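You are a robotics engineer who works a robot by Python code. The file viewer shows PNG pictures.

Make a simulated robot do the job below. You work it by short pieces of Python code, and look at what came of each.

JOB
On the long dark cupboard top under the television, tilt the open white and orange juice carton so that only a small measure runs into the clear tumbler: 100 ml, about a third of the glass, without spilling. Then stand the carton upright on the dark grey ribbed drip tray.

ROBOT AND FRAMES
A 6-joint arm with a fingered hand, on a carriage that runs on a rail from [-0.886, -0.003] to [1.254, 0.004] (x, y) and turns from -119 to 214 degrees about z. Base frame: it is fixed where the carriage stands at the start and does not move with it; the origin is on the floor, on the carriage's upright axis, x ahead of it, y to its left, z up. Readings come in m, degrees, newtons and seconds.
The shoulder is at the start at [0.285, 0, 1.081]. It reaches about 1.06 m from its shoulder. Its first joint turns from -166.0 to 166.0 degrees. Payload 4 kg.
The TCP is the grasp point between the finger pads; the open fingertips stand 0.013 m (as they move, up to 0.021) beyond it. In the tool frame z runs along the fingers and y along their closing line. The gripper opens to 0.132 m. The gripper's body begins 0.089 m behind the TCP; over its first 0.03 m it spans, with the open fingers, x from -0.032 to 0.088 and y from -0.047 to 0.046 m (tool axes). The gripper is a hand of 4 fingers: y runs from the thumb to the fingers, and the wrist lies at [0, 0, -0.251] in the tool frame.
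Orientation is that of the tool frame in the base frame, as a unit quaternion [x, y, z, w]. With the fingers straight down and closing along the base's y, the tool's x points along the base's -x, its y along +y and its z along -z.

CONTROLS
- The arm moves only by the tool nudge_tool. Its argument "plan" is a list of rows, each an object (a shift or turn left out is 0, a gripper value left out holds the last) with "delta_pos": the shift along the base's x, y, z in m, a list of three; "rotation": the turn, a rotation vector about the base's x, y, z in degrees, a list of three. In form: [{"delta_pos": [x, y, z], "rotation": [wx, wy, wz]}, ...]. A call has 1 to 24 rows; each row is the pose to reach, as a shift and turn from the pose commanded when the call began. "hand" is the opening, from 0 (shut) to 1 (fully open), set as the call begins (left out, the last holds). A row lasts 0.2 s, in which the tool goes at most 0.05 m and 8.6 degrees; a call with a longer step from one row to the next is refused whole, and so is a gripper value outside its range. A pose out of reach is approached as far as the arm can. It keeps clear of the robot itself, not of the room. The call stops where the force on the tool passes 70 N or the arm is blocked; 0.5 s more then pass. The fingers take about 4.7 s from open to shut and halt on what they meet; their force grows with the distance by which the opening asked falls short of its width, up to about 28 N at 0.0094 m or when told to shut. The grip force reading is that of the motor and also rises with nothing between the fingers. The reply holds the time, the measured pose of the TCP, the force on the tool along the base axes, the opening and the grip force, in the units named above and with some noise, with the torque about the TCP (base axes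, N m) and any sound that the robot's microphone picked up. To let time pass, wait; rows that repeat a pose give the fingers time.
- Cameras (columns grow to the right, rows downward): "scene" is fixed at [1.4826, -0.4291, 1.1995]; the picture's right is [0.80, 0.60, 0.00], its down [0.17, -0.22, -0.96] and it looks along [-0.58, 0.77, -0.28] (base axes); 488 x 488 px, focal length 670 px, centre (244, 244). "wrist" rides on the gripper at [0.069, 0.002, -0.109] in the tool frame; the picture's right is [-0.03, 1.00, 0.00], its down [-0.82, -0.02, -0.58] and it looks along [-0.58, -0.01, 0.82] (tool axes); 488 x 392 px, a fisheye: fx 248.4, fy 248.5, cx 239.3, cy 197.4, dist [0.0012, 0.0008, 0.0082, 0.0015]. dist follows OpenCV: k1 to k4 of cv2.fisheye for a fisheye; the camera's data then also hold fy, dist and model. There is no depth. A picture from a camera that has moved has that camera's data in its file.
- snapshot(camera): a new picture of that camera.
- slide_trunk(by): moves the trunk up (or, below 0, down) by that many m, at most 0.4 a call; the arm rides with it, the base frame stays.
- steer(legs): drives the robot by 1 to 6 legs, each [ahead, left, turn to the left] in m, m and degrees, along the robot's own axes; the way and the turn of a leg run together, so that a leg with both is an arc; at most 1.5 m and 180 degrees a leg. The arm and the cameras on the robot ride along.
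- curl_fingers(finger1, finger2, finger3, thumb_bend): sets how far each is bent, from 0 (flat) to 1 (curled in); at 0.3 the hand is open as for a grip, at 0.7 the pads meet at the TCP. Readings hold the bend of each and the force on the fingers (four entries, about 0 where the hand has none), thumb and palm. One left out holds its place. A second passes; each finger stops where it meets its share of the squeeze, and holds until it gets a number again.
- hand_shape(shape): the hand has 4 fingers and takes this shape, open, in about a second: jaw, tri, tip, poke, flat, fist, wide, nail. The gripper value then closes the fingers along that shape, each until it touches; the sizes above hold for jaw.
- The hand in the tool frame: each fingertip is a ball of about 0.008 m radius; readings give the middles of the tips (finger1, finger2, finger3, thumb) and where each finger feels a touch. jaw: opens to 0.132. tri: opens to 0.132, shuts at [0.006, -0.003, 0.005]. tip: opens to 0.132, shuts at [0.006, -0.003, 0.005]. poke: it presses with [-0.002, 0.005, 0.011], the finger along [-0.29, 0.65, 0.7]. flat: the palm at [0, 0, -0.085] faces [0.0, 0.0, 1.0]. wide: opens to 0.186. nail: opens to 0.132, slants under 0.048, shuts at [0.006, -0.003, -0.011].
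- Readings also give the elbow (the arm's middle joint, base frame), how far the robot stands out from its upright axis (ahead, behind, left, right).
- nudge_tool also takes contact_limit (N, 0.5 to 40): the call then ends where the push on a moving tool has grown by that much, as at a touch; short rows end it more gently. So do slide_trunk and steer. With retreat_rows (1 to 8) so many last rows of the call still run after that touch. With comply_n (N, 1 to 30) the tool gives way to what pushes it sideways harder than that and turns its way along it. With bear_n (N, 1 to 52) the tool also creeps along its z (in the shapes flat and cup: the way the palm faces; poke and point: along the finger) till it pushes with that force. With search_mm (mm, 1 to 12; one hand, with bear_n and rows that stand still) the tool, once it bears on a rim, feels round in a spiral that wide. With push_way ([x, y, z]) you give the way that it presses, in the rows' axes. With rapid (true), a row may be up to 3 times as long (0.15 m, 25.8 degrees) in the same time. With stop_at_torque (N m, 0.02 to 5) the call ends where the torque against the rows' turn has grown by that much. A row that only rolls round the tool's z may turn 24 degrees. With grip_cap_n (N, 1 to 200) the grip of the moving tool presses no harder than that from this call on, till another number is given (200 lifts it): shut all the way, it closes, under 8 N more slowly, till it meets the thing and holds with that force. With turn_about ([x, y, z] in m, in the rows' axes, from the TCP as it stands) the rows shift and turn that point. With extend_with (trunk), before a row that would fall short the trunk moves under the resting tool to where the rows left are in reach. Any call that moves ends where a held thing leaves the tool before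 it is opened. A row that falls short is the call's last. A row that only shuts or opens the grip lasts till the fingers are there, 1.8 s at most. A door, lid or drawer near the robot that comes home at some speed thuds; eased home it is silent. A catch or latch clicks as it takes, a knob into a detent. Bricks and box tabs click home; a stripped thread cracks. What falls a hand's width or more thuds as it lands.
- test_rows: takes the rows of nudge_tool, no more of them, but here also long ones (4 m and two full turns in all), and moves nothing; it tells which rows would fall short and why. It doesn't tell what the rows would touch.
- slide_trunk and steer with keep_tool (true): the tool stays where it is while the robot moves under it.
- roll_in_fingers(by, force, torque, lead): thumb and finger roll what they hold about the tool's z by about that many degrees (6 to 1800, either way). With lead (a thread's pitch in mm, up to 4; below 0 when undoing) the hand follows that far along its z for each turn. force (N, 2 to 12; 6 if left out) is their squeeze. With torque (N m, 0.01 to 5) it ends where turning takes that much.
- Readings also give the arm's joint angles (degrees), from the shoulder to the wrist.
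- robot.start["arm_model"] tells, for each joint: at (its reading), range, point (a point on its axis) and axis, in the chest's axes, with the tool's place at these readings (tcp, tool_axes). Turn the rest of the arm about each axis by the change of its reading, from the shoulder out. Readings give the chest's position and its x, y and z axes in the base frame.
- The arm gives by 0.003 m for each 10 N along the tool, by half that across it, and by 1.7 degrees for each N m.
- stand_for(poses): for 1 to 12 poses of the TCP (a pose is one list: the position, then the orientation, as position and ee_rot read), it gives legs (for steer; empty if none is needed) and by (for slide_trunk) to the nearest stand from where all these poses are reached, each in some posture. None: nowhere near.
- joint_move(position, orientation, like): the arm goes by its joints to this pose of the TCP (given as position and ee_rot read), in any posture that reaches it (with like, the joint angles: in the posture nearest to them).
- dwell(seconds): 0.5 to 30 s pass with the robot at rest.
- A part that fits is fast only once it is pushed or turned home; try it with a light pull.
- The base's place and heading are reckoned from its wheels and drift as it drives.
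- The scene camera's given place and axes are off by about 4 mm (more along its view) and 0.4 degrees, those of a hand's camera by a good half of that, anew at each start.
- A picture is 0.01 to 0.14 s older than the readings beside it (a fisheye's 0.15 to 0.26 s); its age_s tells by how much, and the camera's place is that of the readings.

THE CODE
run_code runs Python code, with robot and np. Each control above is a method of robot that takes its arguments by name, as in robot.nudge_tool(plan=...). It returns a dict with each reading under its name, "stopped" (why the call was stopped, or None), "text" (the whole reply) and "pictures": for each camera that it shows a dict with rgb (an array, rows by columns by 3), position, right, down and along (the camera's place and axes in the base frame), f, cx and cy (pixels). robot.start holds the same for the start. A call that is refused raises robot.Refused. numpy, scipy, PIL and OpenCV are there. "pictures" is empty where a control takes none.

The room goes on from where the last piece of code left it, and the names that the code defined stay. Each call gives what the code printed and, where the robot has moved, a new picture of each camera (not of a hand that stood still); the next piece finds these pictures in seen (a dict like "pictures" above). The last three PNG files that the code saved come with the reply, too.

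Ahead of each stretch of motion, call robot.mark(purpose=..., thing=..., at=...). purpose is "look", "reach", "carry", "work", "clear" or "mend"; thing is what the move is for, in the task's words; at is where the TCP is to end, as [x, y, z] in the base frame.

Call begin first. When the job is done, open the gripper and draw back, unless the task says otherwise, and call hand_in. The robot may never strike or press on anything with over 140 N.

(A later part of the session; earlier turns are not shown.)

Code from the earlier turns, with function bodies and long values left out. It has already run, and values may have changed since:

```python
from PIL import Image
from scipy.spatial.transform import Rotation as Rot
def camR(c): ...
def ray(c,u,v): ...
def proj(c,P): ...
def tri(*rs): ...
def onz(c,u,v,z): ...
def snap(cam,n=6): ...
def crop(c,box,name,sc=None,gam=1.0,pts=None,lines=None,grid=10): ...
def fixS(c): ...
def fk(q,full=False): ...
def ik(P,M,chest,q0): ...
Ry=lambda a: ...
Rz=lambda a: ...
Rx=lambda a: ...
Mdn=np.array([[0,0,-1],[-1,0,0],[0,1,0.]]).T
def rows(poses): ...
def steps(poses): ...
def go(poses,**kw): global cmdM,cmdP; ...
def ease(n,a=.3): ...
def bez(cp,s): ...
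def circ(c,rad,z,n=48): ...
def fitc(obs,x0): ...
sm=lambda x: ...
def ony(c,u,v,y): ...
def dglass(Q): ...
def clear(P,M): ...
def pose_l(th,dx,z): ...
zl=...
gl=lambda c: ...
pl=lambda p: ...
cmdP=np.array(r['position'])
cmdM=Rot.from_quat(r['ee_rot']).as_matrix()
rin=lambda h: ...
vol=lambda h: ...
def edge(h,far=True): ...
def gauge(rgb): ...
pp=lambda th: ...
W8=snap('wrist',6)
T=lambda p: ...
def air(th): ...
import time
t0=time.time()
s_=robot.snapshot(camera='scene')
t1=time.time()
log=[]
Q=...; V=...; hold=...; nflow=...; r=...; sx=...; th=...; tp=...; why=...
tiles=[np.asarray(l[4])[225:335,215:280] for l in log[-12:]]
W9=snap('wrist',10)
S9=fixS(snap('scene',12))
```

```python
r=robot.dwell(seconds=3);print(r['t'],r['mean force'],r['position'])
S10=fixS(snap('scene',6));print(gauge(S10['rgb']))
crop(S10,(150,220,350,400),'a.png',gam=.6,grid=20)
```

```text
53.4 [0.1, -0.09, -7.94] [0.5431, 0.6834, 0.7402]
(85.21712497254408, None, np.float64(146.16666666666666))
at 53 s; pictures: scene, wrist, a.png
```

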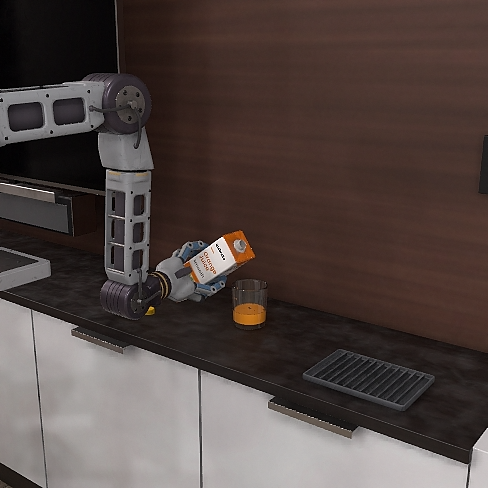

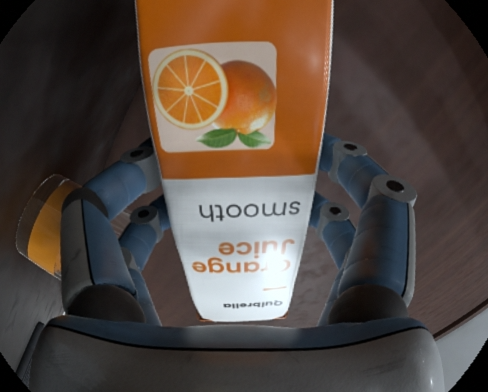

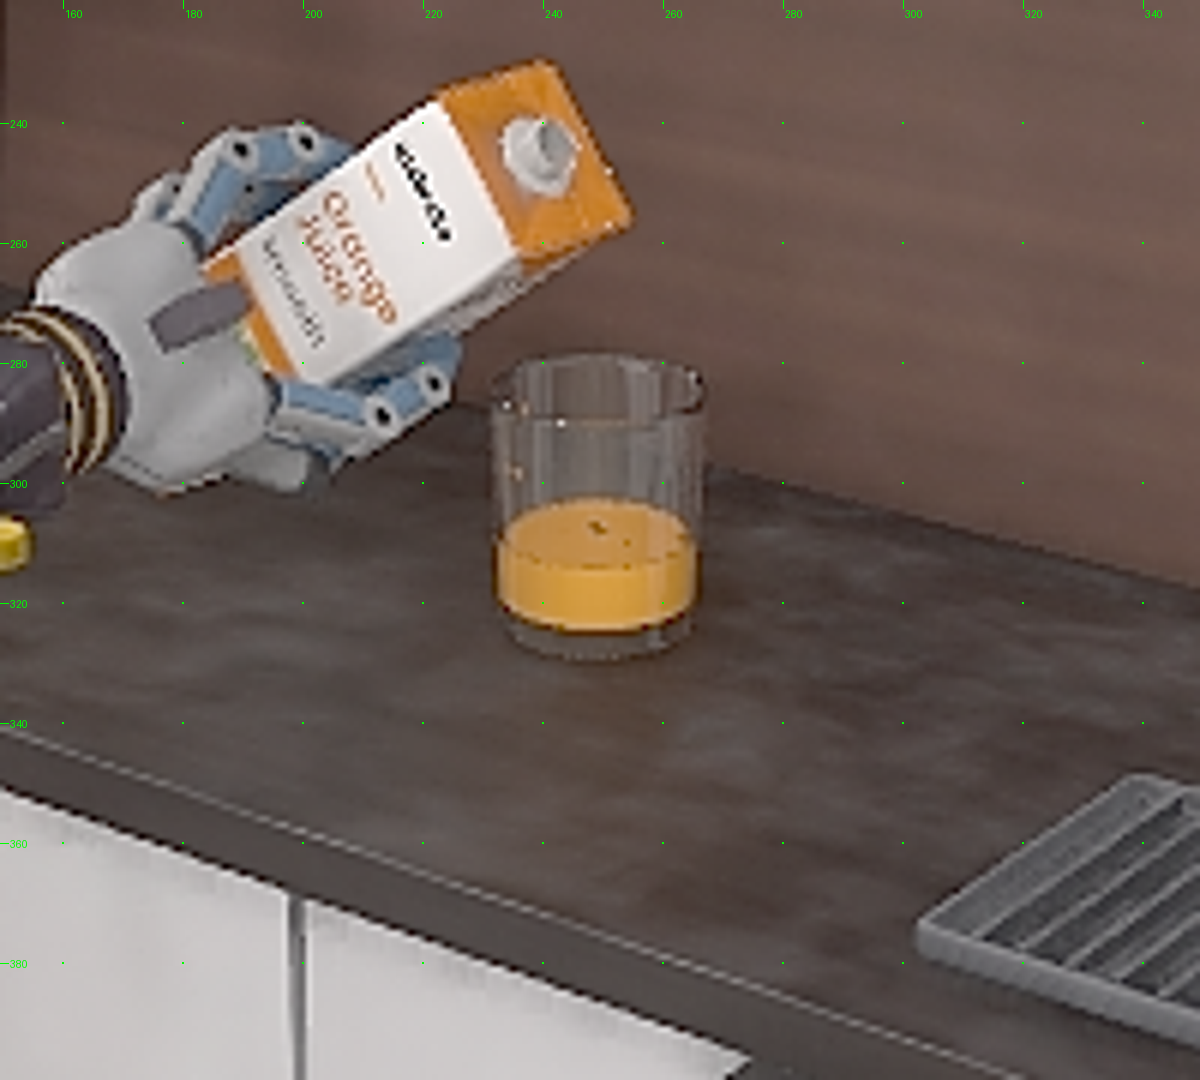

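```python
th0=th;TH=80.2
poses=[pose_l(th0+(TH-th0)*s_,-.019+.006*s_,float(zl(th0+(TH-th0)*s_))+.001+.001*s_) for s_ in ease(11,.48)]
print(np.array([clear(*p) for p in poses]).min(0),steps(poses))
def pb(t):
    s_=np.clip((t-th0)/(TH-th0),0,1);return pose_l(t,-.019+.006*s_,float(zl(t))+.001+.001*s_)
robot.mark(purpose='work',thing='juice carton',at=poses[-1][0].tolist())
log2=[]
try:
    th=TH;r=go(poses);print(r['t'])
    for it in range(6):
        im=robot.snapshot(camera='scene')['pictures']['scene']['rgb'];V,sx,ref=gauge(im);log2.append(im);print(th,V,sx)
        if V>=93.5: break
        if sx is None: th+=.7;r=go([pb(th)]);print(r['t'])
finally:
    r=go([pb(th-a) for a in (3,8,13,18,22,25,26)]);th-=26
print(r['text'])
S11=fixS(snap('scene',8));print(gauge(S11['rgb']))
tiles=[np.asarray(l)[225:335,215:280] for l in log2]
Image.fromarray(np.hstack(tiles)).resize((65*len(tiles)*5,110*5),Image.BICUBIC).save('a.png')
crop(S11,(225,274,275,334),'c.png',sc=20,gam=.7,grid=5)
print(np.round(S11['rgb'][297:329,245:253].mean(1)).T)
```

```text
[0.0115 0.026  0.0151] (np.float64(0.0052128278916345385), np.float64(4.599889244285662))
56.2
80.2 98.4530522322638 0.0049570645809818535
t: 58.8
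position: [0.5422, 0.6822, 0.7383]
ee_rot: [-0.216, 0.674, 0.672, 0.219]
wrist_force: [0.2, 0.4, -8.1]
wrist_torque: [-0.05, -0.17, 0.02]
finger_gap: 0.0606
finger_force: 18.1
shape: jaw
bend: [0.52, 0.52, 0.52, 0.51]
finger forces: [15.5, 17.2, 19.4, 0.1, 19.6, 0.1]
fingertips: [[0.0183, 0.0385, 0.0048], [-0.0184, 0.0384, 0.005], [-0.0174, -0.0381, 0.0052], [0.0197, -0.038, 0.0058]]
touch: [[0.0184, 0.0343, 0.0048], [-0.0183, 0.0334, 0.0051], [-0.0181, -0.0327, 0.005], [0.019, -0.0342, 0.0046]]
joint angles: [-84.9, 79.7, 0.0, 105.2, -4.8, -94.8, -36.2]
elbow: [0.5419, 0.4218, 1.115]
joints allow a turn about the tool's z of: [200.0, -130.0]
trunk travel left (down, up): [-0.397, 0.232]
robot x, y, heading: [0.2214, 0.0021, -0.3]
stands out: [1.265, 1.335, 0.698, 0.237]
chest position: [0.5038, 0.0014, 1.0812]
chest axes: [[1.0, 0.0012, -0.0001], [-0.0012, 1.0, -0.0002], [0.0001, 0.0002, 1.0]]
(105.11220520333389, None, np.float64(145.625))
[[ 64.  65.  66.  63. 160. 176. 166. 162. 157. 163. 161. 161. 159. 162. 162. 162. 194. 189. 190. 189. 189. 189. 188. 187. 186. 184. 183. 181.  89.  45.  47.
   47.]
 [ 56.  57.  55.  39. 112. 111.  98.  96.  92.  97.  96.  96.  94.  97.  96.  93. 121. 113. 114. 113. 113. 113. 113. 112. 111. 110. 112. 122.  53.  29.  40.
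   40.]
 [ 50.  52.  48.  18.  67.  49.  32.  33.  31.  36.  34.  34.  32.  35.  32.  22.  41.  27.  27.  27.  27.  27.  27.  26.  26.  26.  32.  59.  19.  17.  36.
   38.]]
at 59 s; pictures: scene, wrist, a.png, c.png
```

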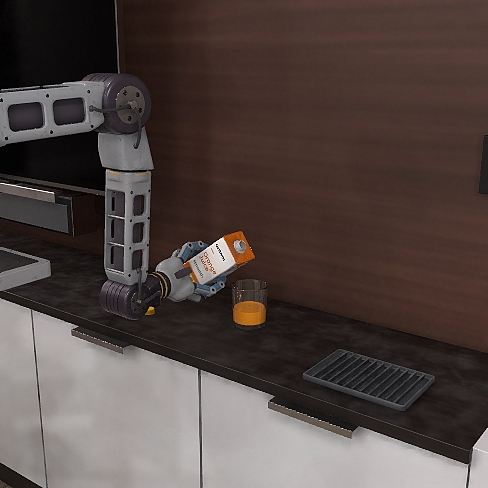

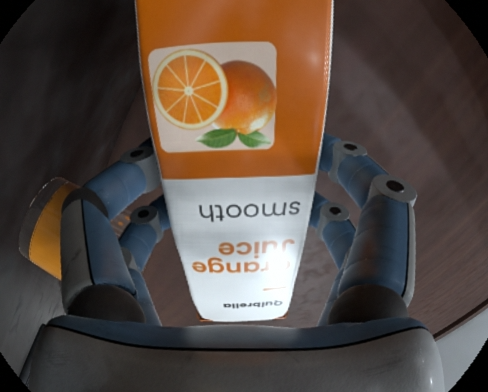

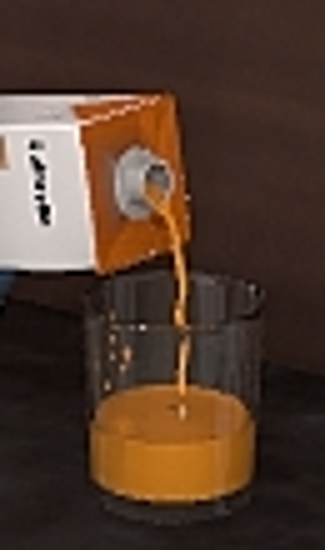

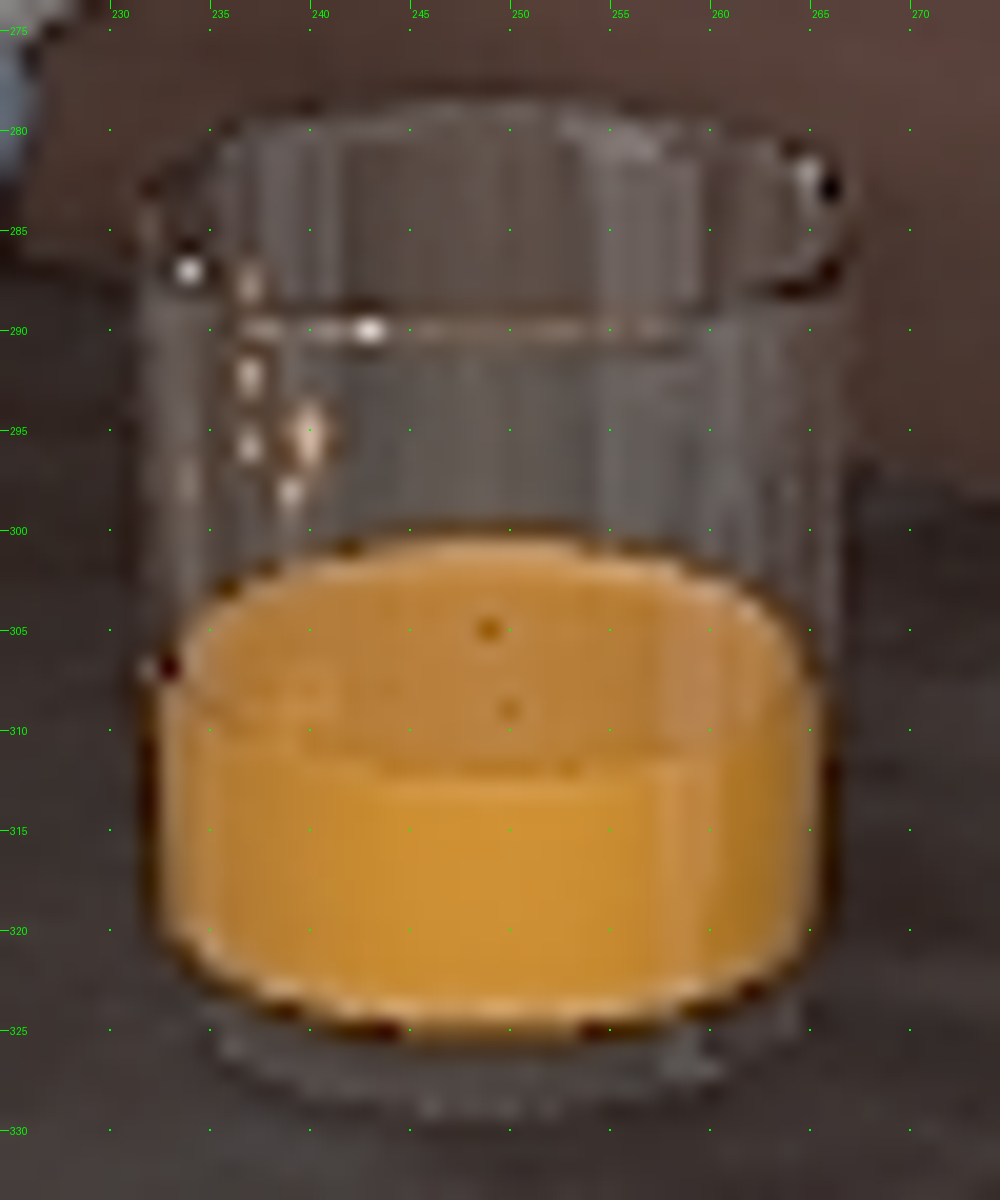

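```python
Pa=np.array([.9935,.597,.770])
cp=[cmdP,[.555,.685,.80],[.53,.68,.93],[.72,.63,.91],[.9935,.597,.89],Pa]
ss=np.linspace(0,1,400);B=np.array([bez(cp,s_) for s_ in ss]);ang=th*(1-sm(ss/.62)*.5-.5*(1-(1-np.clip(ss/.62,0,1))**2))
L=np.r_[0,np.cumsum(np.hypot(np.linalg.norm(np.diff(B,axis=0),axis=1),np.diff(ang)*.003))]
si=np.interp(ease(24,.3)*L[-1],L,ss)
poses=[(bez(cp,s_),Ry(np.interp(s_,ss,ang))@Mdn) for s_ in si]
cl=np.array([clear(bez(cp,s_),Ry(np.interp(s_,ss,ang))@Mdn) for s_ in ss[::5]]);print(steps(poses),cl.min(0))
t=robot.test_rows(plan=rows(poses))['text'];print(t)
assert cl[:,:2].min()>.018 and cl[:,2].min()>.01 and t.startswith('every')
robot.mark(purpose='carry',thing='juice carton',at=[.9935,.597,.755])
r=go(poses);print(r['text']);r12=r
S12=fixS(snap('scene',8));print(gauge(S12['rgb']))
Rt=Rot.from_quat(r['ee_rot']);T=lambda p:Rt.apply(p)+r['position']
foot=T([[.1195,y,z] for y,z in [(-.034,-.028),(.032,-.028),(.032,.038),(-.034,.038),(-.034,-.028)]]);print(foot)
f2=foot.copy();f2[:,2]=.636
crop(S12,(280,240,450,420),'a.png',gam=.7,pts=proj(S12,foot),lines=[proj(S12,f2)])
```

```text
(np.float64(0.0383626146224946), np.float64(7.656725814281358)) [0.0242 0.0229 0.0151]
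every row is in reach
fingertips at the last pose, as now bent (base frame): [[0.955, 0.6, 0.751], [0.956, 0.6, 0.787], [1.032, 0.6, 0.787], [1.032, 0.6, 0.75]]
t: 63.9
position: [0.9942, 0.5962, 0.7696]
ee_rot: [-0.499, 0.5, 0.501, 0.499]
wrist_force: [0.3, 1.7, -8.6]
wrist_torque: [-0.05, 0.03, 0.0]
finger_gap: 0.0605
finger_force: 18.5
shape: jaw
bend: [0.51, 0.52, 0.52, 0.52]
finger forces: [17.7, 17.7, 17.0, 0.0, 18.4, 0.1]
fingertips: [[0.0183, 0.0385, 0.0048], [-0.0173, 0.039, 0.005], [-0.0174, -0.0381, 0.0052], [0.0197, -0.038, 0.0058]]
touch: [[0.0176, 0.0339, 0.0049], [-0.0181, 0.0344, 0.005], [-0.0181, -0.0332, 0.0046], [0.0193, -0.0336, 0.005]]
joint angles: [-35.0, 81.2, 0.0, 77.7, -56.8, -78.2, -72.2]
elbow: [0.8539, 0.2423, 1.1072]
joints allow a turn about the tool's z of: [240.0, -100.0]
trunk travel left (down, up): [-0.397, 0.232]
robot x, y, heading: [0.2215, 0.0021, -0.3]
stands out: [1.265, 1.335, 0.611, 0.238]
chest position: [0.5039, 0.0014, 1.0811]
chest axes: [[1.0, 0.0012, -0.0002], [-0.0012, 1.0, -0.0002], [0.0002, 0.0002, 1.0]]
(0.0, None, np.float64(49.875))
[[1.0279 0.5684 0.65  ]
 [0.9619 0.5683 0.6502]
 [0.9618 0.6343 0.6502]
 [1.0278 0.6344 0.65  ]
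 [1.0279 0.5684 0.65  ]]
at 64 s; pictures: scene, wrist, a.png
```

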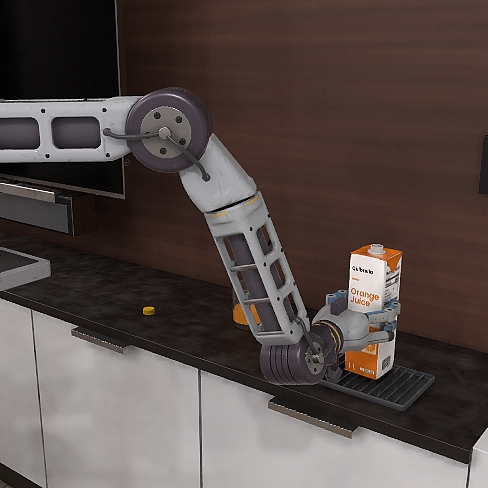

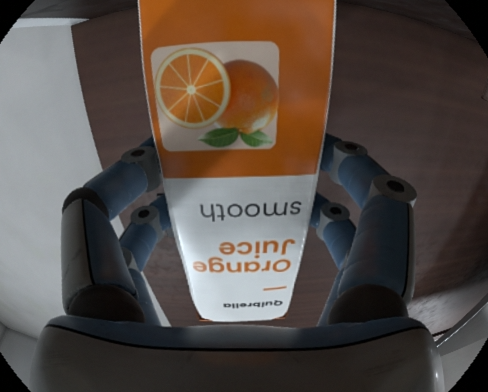

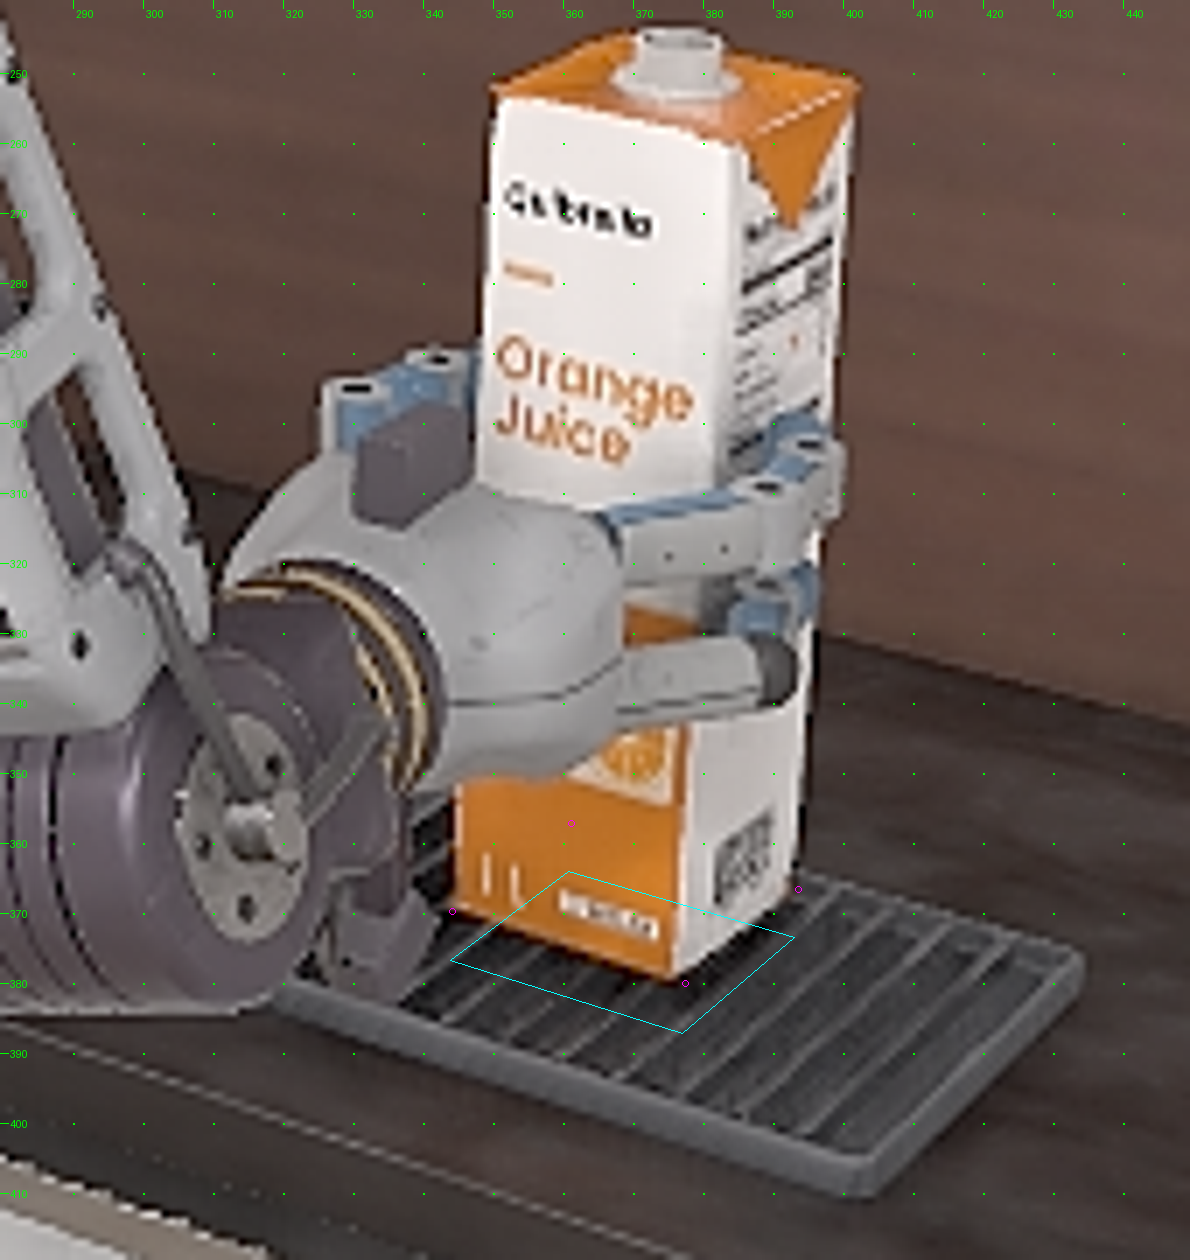

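```python
robot.mark(purpose='carry',thing='juice carton',at=[.9935,.597,.755])
ds=[.003,.006,.009,.011]+list(np.arange(.012,.024,.0008))
r=go([(Pa-[0,0,d],Mdn) for d in ds],contact_limit=5);print(r['text'])
S13=fixS(snap('scene',6));crop(S13,(280,240,450,420),'a.png',gam=.7)
```

```text
t: 66.4
position: [0.9954, 0.5953, 0.7576]
ee_rot: [-0.499, 0.5, 0.502, 0.499]
wrist_force: [-0.9, 0.0, -4.0]
wrist_torque: [0.01, 0.01, -0.01]
finger_gap: 0.0605
finger_force: 18.7
shape: jaw
bend: [0.51, 0.51, 0.52, 0.52]
finger forces: [17.8, 17.8, 16.8, 0.0, 18.5, 0.0]
fingertips: [[0.0183, 0.0385, 0.0048], [-0.0173, 0.039, 0.005], [-0.0174, -0.0381, 0.0052], [0.0197, -0.038, 0.0058]]
touch: [[0.0183, 0.0349, 0.0056], [-0.0177, 0.0333, 0.0052], [-0.0178, -0.0329, 0.0053], [0.0185, -0.0322, 0.0051]]
joint angles: [-34.9, 82.9, 0.0, 76.2, -56.8, -78.3, -72.4]
elbow: [0.8513, 0.244, 1.0939]
joints allow a turn about the tool's z of: [240.0, -100.0]
trunk travel left (down, up): [-0.397, 0.232]
robot x, y, heading: [0.2215, 0.0021, -0.3]
stands out: [1.265, 1.335, 0.61, 0.238]
chest position: [0.5039, 0.0013, 1.0812]
chest axes: [[1.0, 0.0012, -0.0001], [-0.0012, 1.0, -0.0001], [0.0001, 0.0001, 1.0]]
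stopped in row 10: the force on the tool changed by as much as was asked; the commanded pose now lies on the row's line, as far along as the tool got
at 66 s; pictures: scene, wrist, a.png
```

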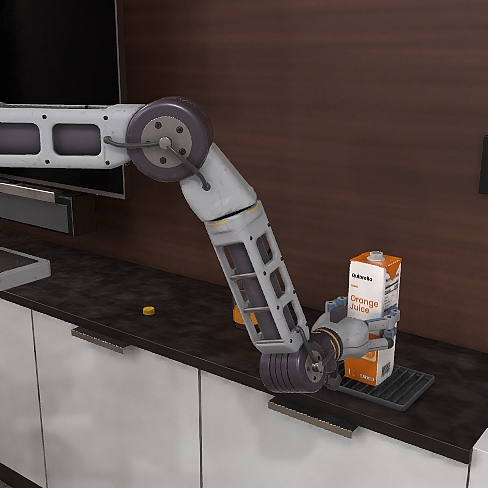

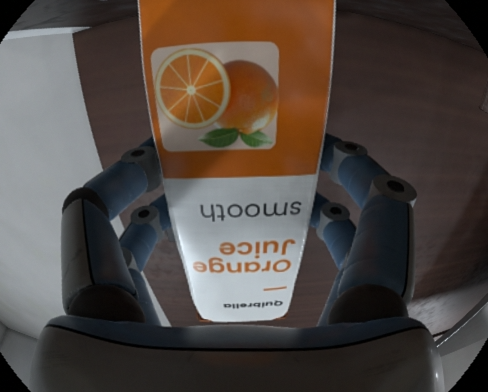

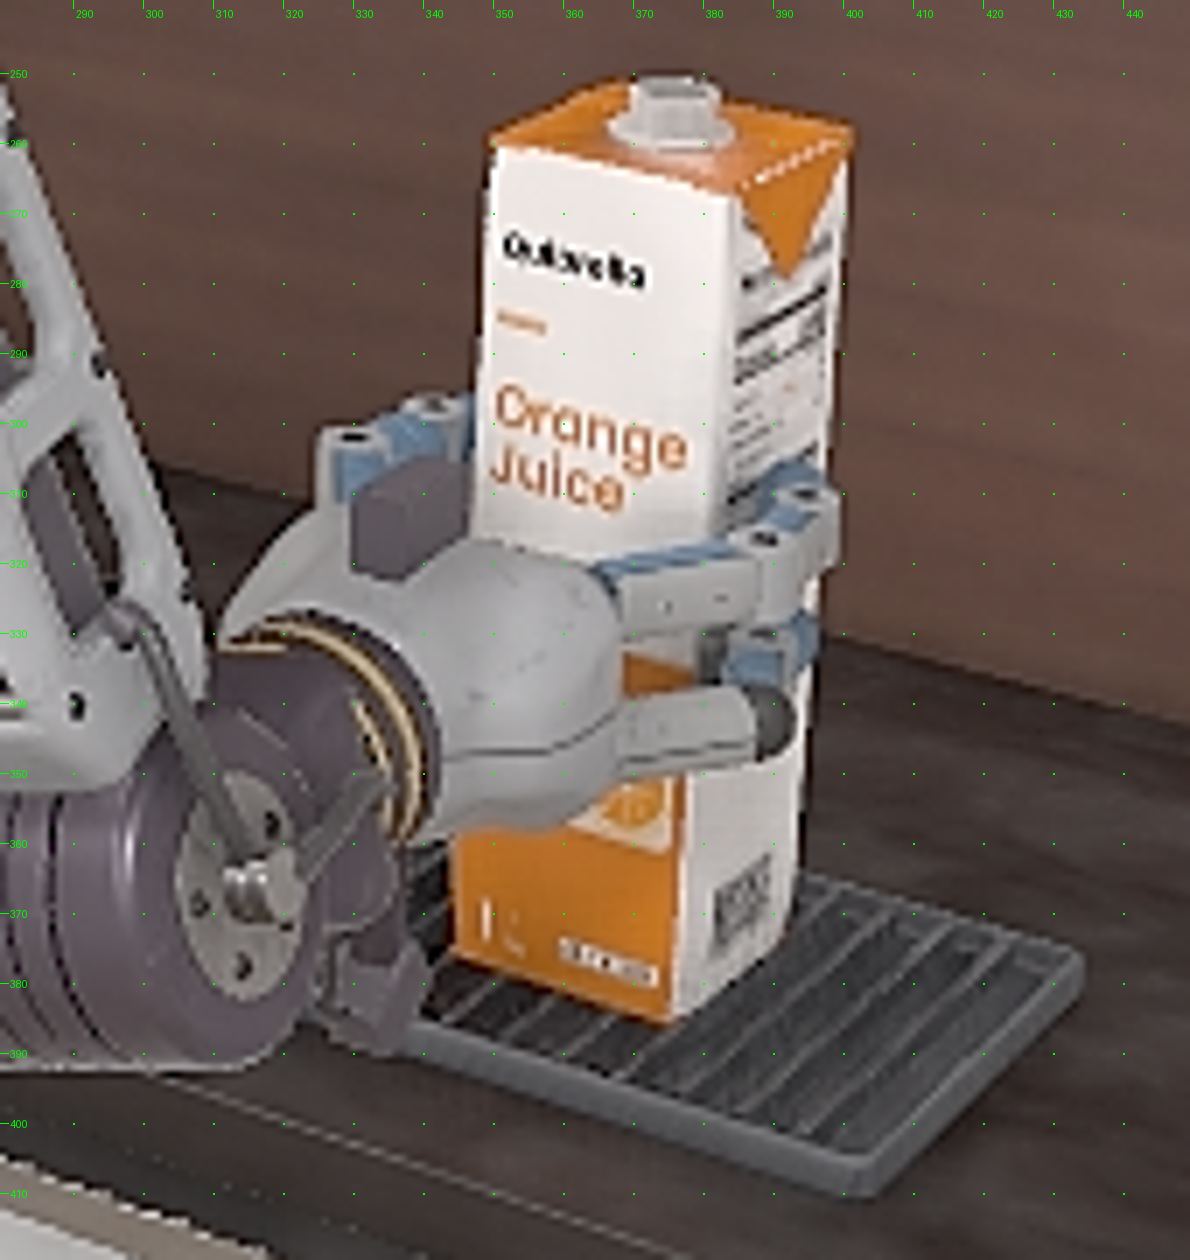

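```python
P0=cmdP-[0,0,.0005];M0=cmdM.copy();Pz=P0+[0,-.15,.07]
robot.mark(purpose='clear',thing='juice carton',at=Pz.tolist())
r=go([(P0,M0)]*5,hand=.8);print(r['t'],r['finger_gap'],r['wrist_force'],r['finger forces'],r.get('touch'))
assert r['finger_gap']>.085 and max(r['finger forces'])<1
poses=[(bez([P0,P0+[0,-.09,.005],Pz],s_),M0) for s_ in ease(10,.4)]
t=robot.test_rows(plan=rows(poses))['text'];print(t);assert t.startswith('every')
r=go(poses,hand=1.);print(r['text'])
S14=fixS(snap('scene',8));W14=snap('wrist',6);print(gauge(S14['rgb']))
crop(S14,(130,225,450,425),'a.png',gam=.7,grid=20)
crop(W14,(0,0,488,392),'b.png',sc=3,gam=.7,grid=50)
```

```text
69.5 0.1045 [0.0, -1.0, -0.7] [0.0, 0.0, 0.0, 0.0, 0.0, 0.0] None
every row is in reach
fingertips at the last pose, as now bent (base frame): [[0.934, 0.45, 0.808], [0.933, 0.451, 0.844], [1.055, 0.451, 0.844], [1.055, 0.45, 0.807]]
t: 71.9
position: [0.9945, 0.4455, 0.8267]
ee_rot: [-0.499, 0.5, 0.502, 0.499]
wrist_force: [0.3, -0.1, -0.4]
wrist_torque: [-0.02, 0.02, -0.03]
finger_gap: 0.1322
finger_force: 0.1
shape: jaw
bend: [0.3, 0.3, 0.3, 0.3]
finger forces: [0.0, 0.0, 0.1, 0.0, 0.0, 0.0]
fingertips: [[0.018, 0.0749, 0.005], [-0.0179, 0.0737, 0.0061], [-0.0181, -0.0744, 0.0058], [0.0188, -0.0742, 0.0046]]
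joint angles: [-21.5, 70.2, 0.0, 98.5, -68.8, -86.0, -79.1]
elbow: [0.8907, 0.1522, 1.1876]
joints allow a turn about the tool's z of: [250.0, -90.0]
trunk travel left (down, up): [-0.397, 0.232]
robot x, y, heading: [0.2215, 0.0021, -0.3]
stands out: [1.265, 1.335, 0.459, 0.238]
chest position: [0.5038, 0.0012, 1.0812]
chest axes: [[1.0, 0.0012, 0.0], [-0.0012, 1.0, 0.0], [0.0, 0.0, 1.0]]
(0.0, None, np.float64(-12.375))
at 72 s; pictures: scene, wrist, a.png, b.png
```

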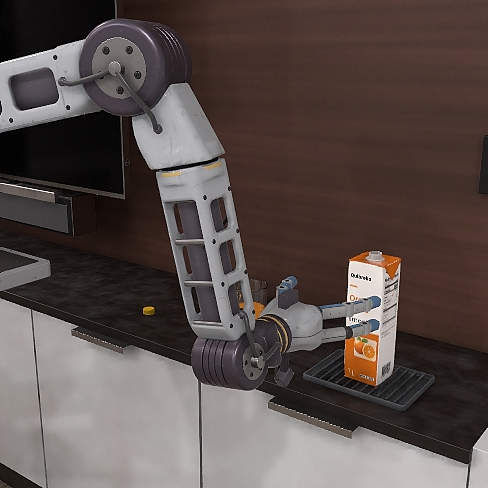

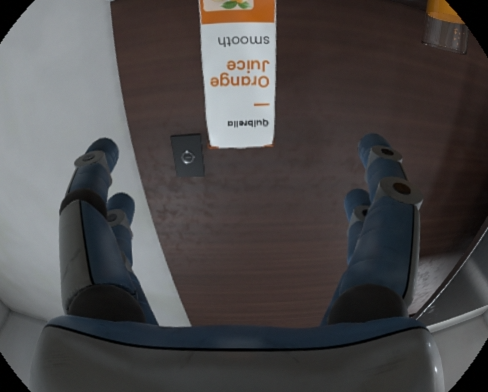

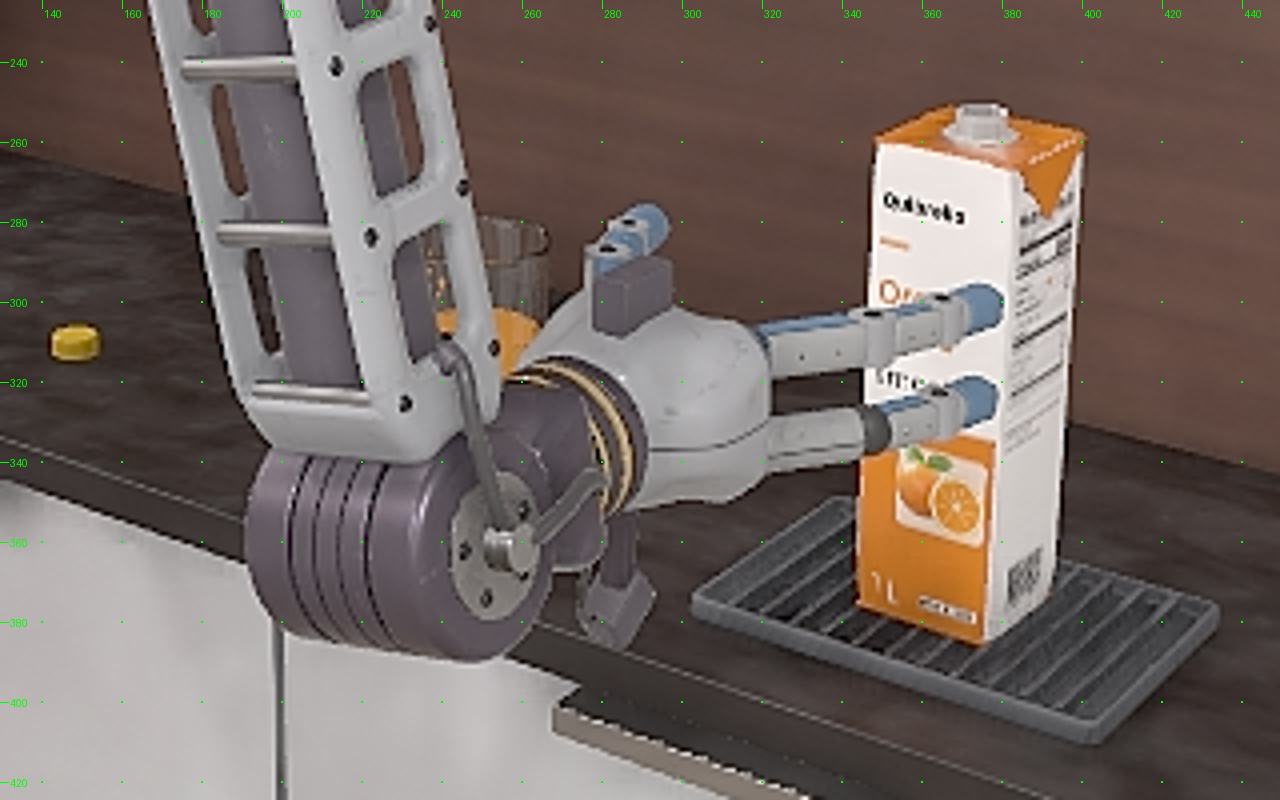

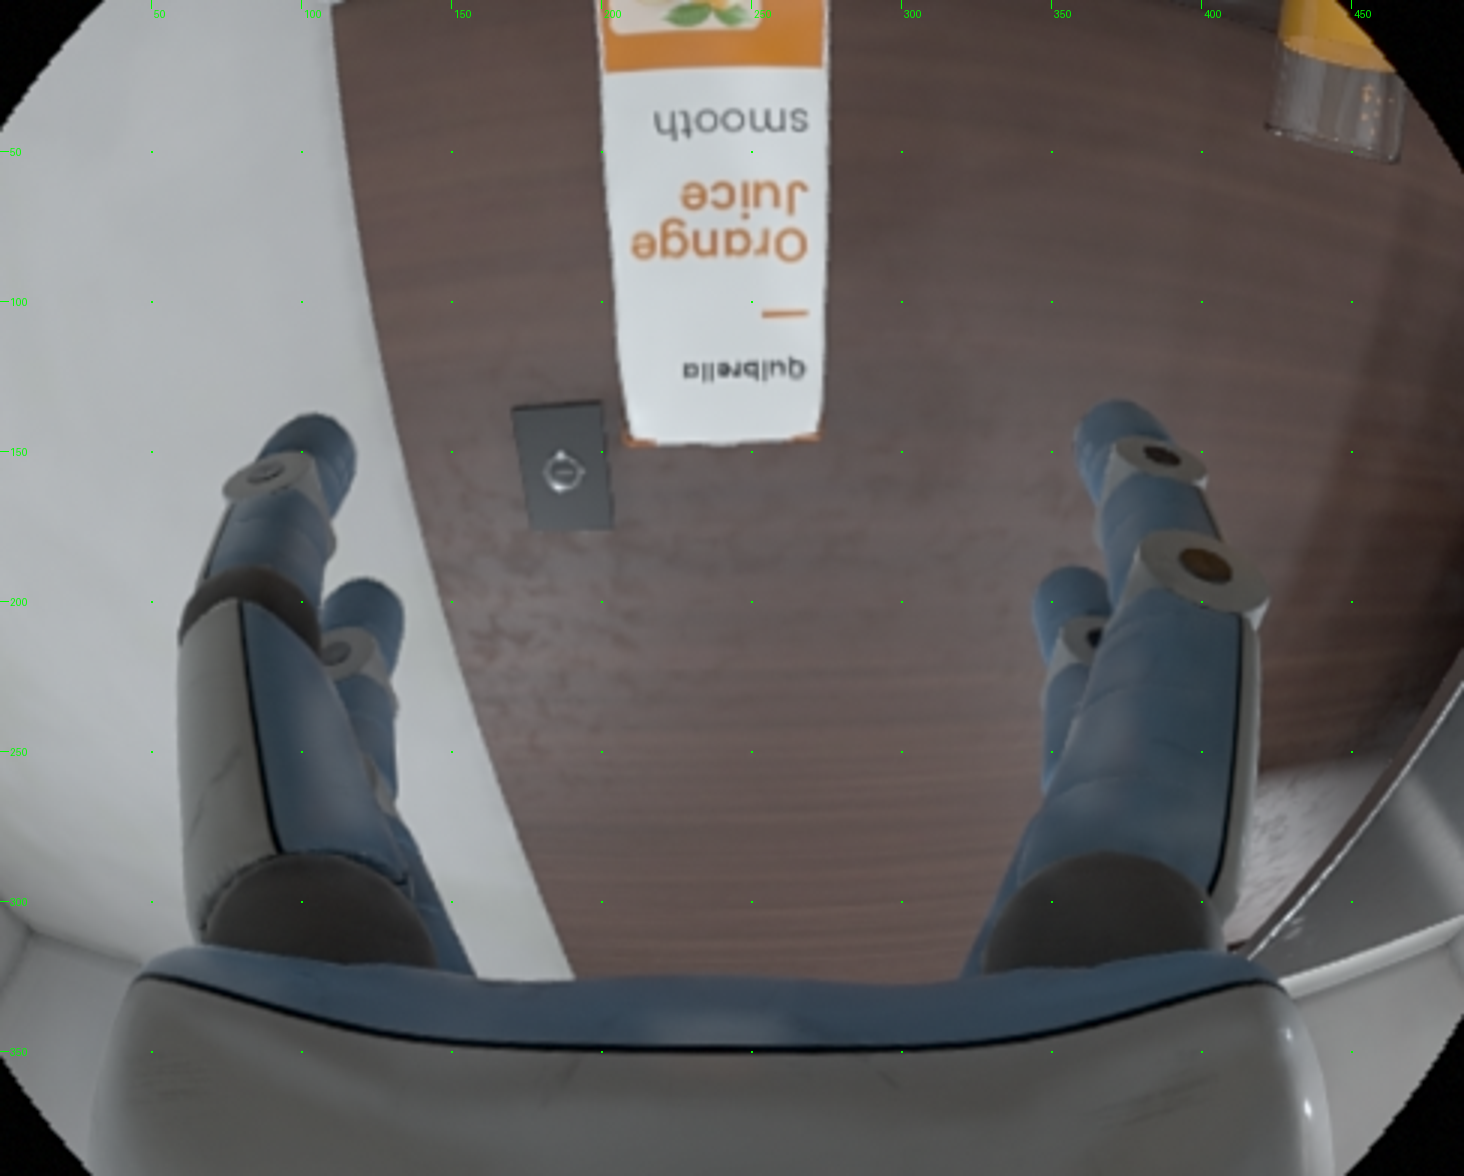

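Request:
hand_in()

```text
Handed in.
```

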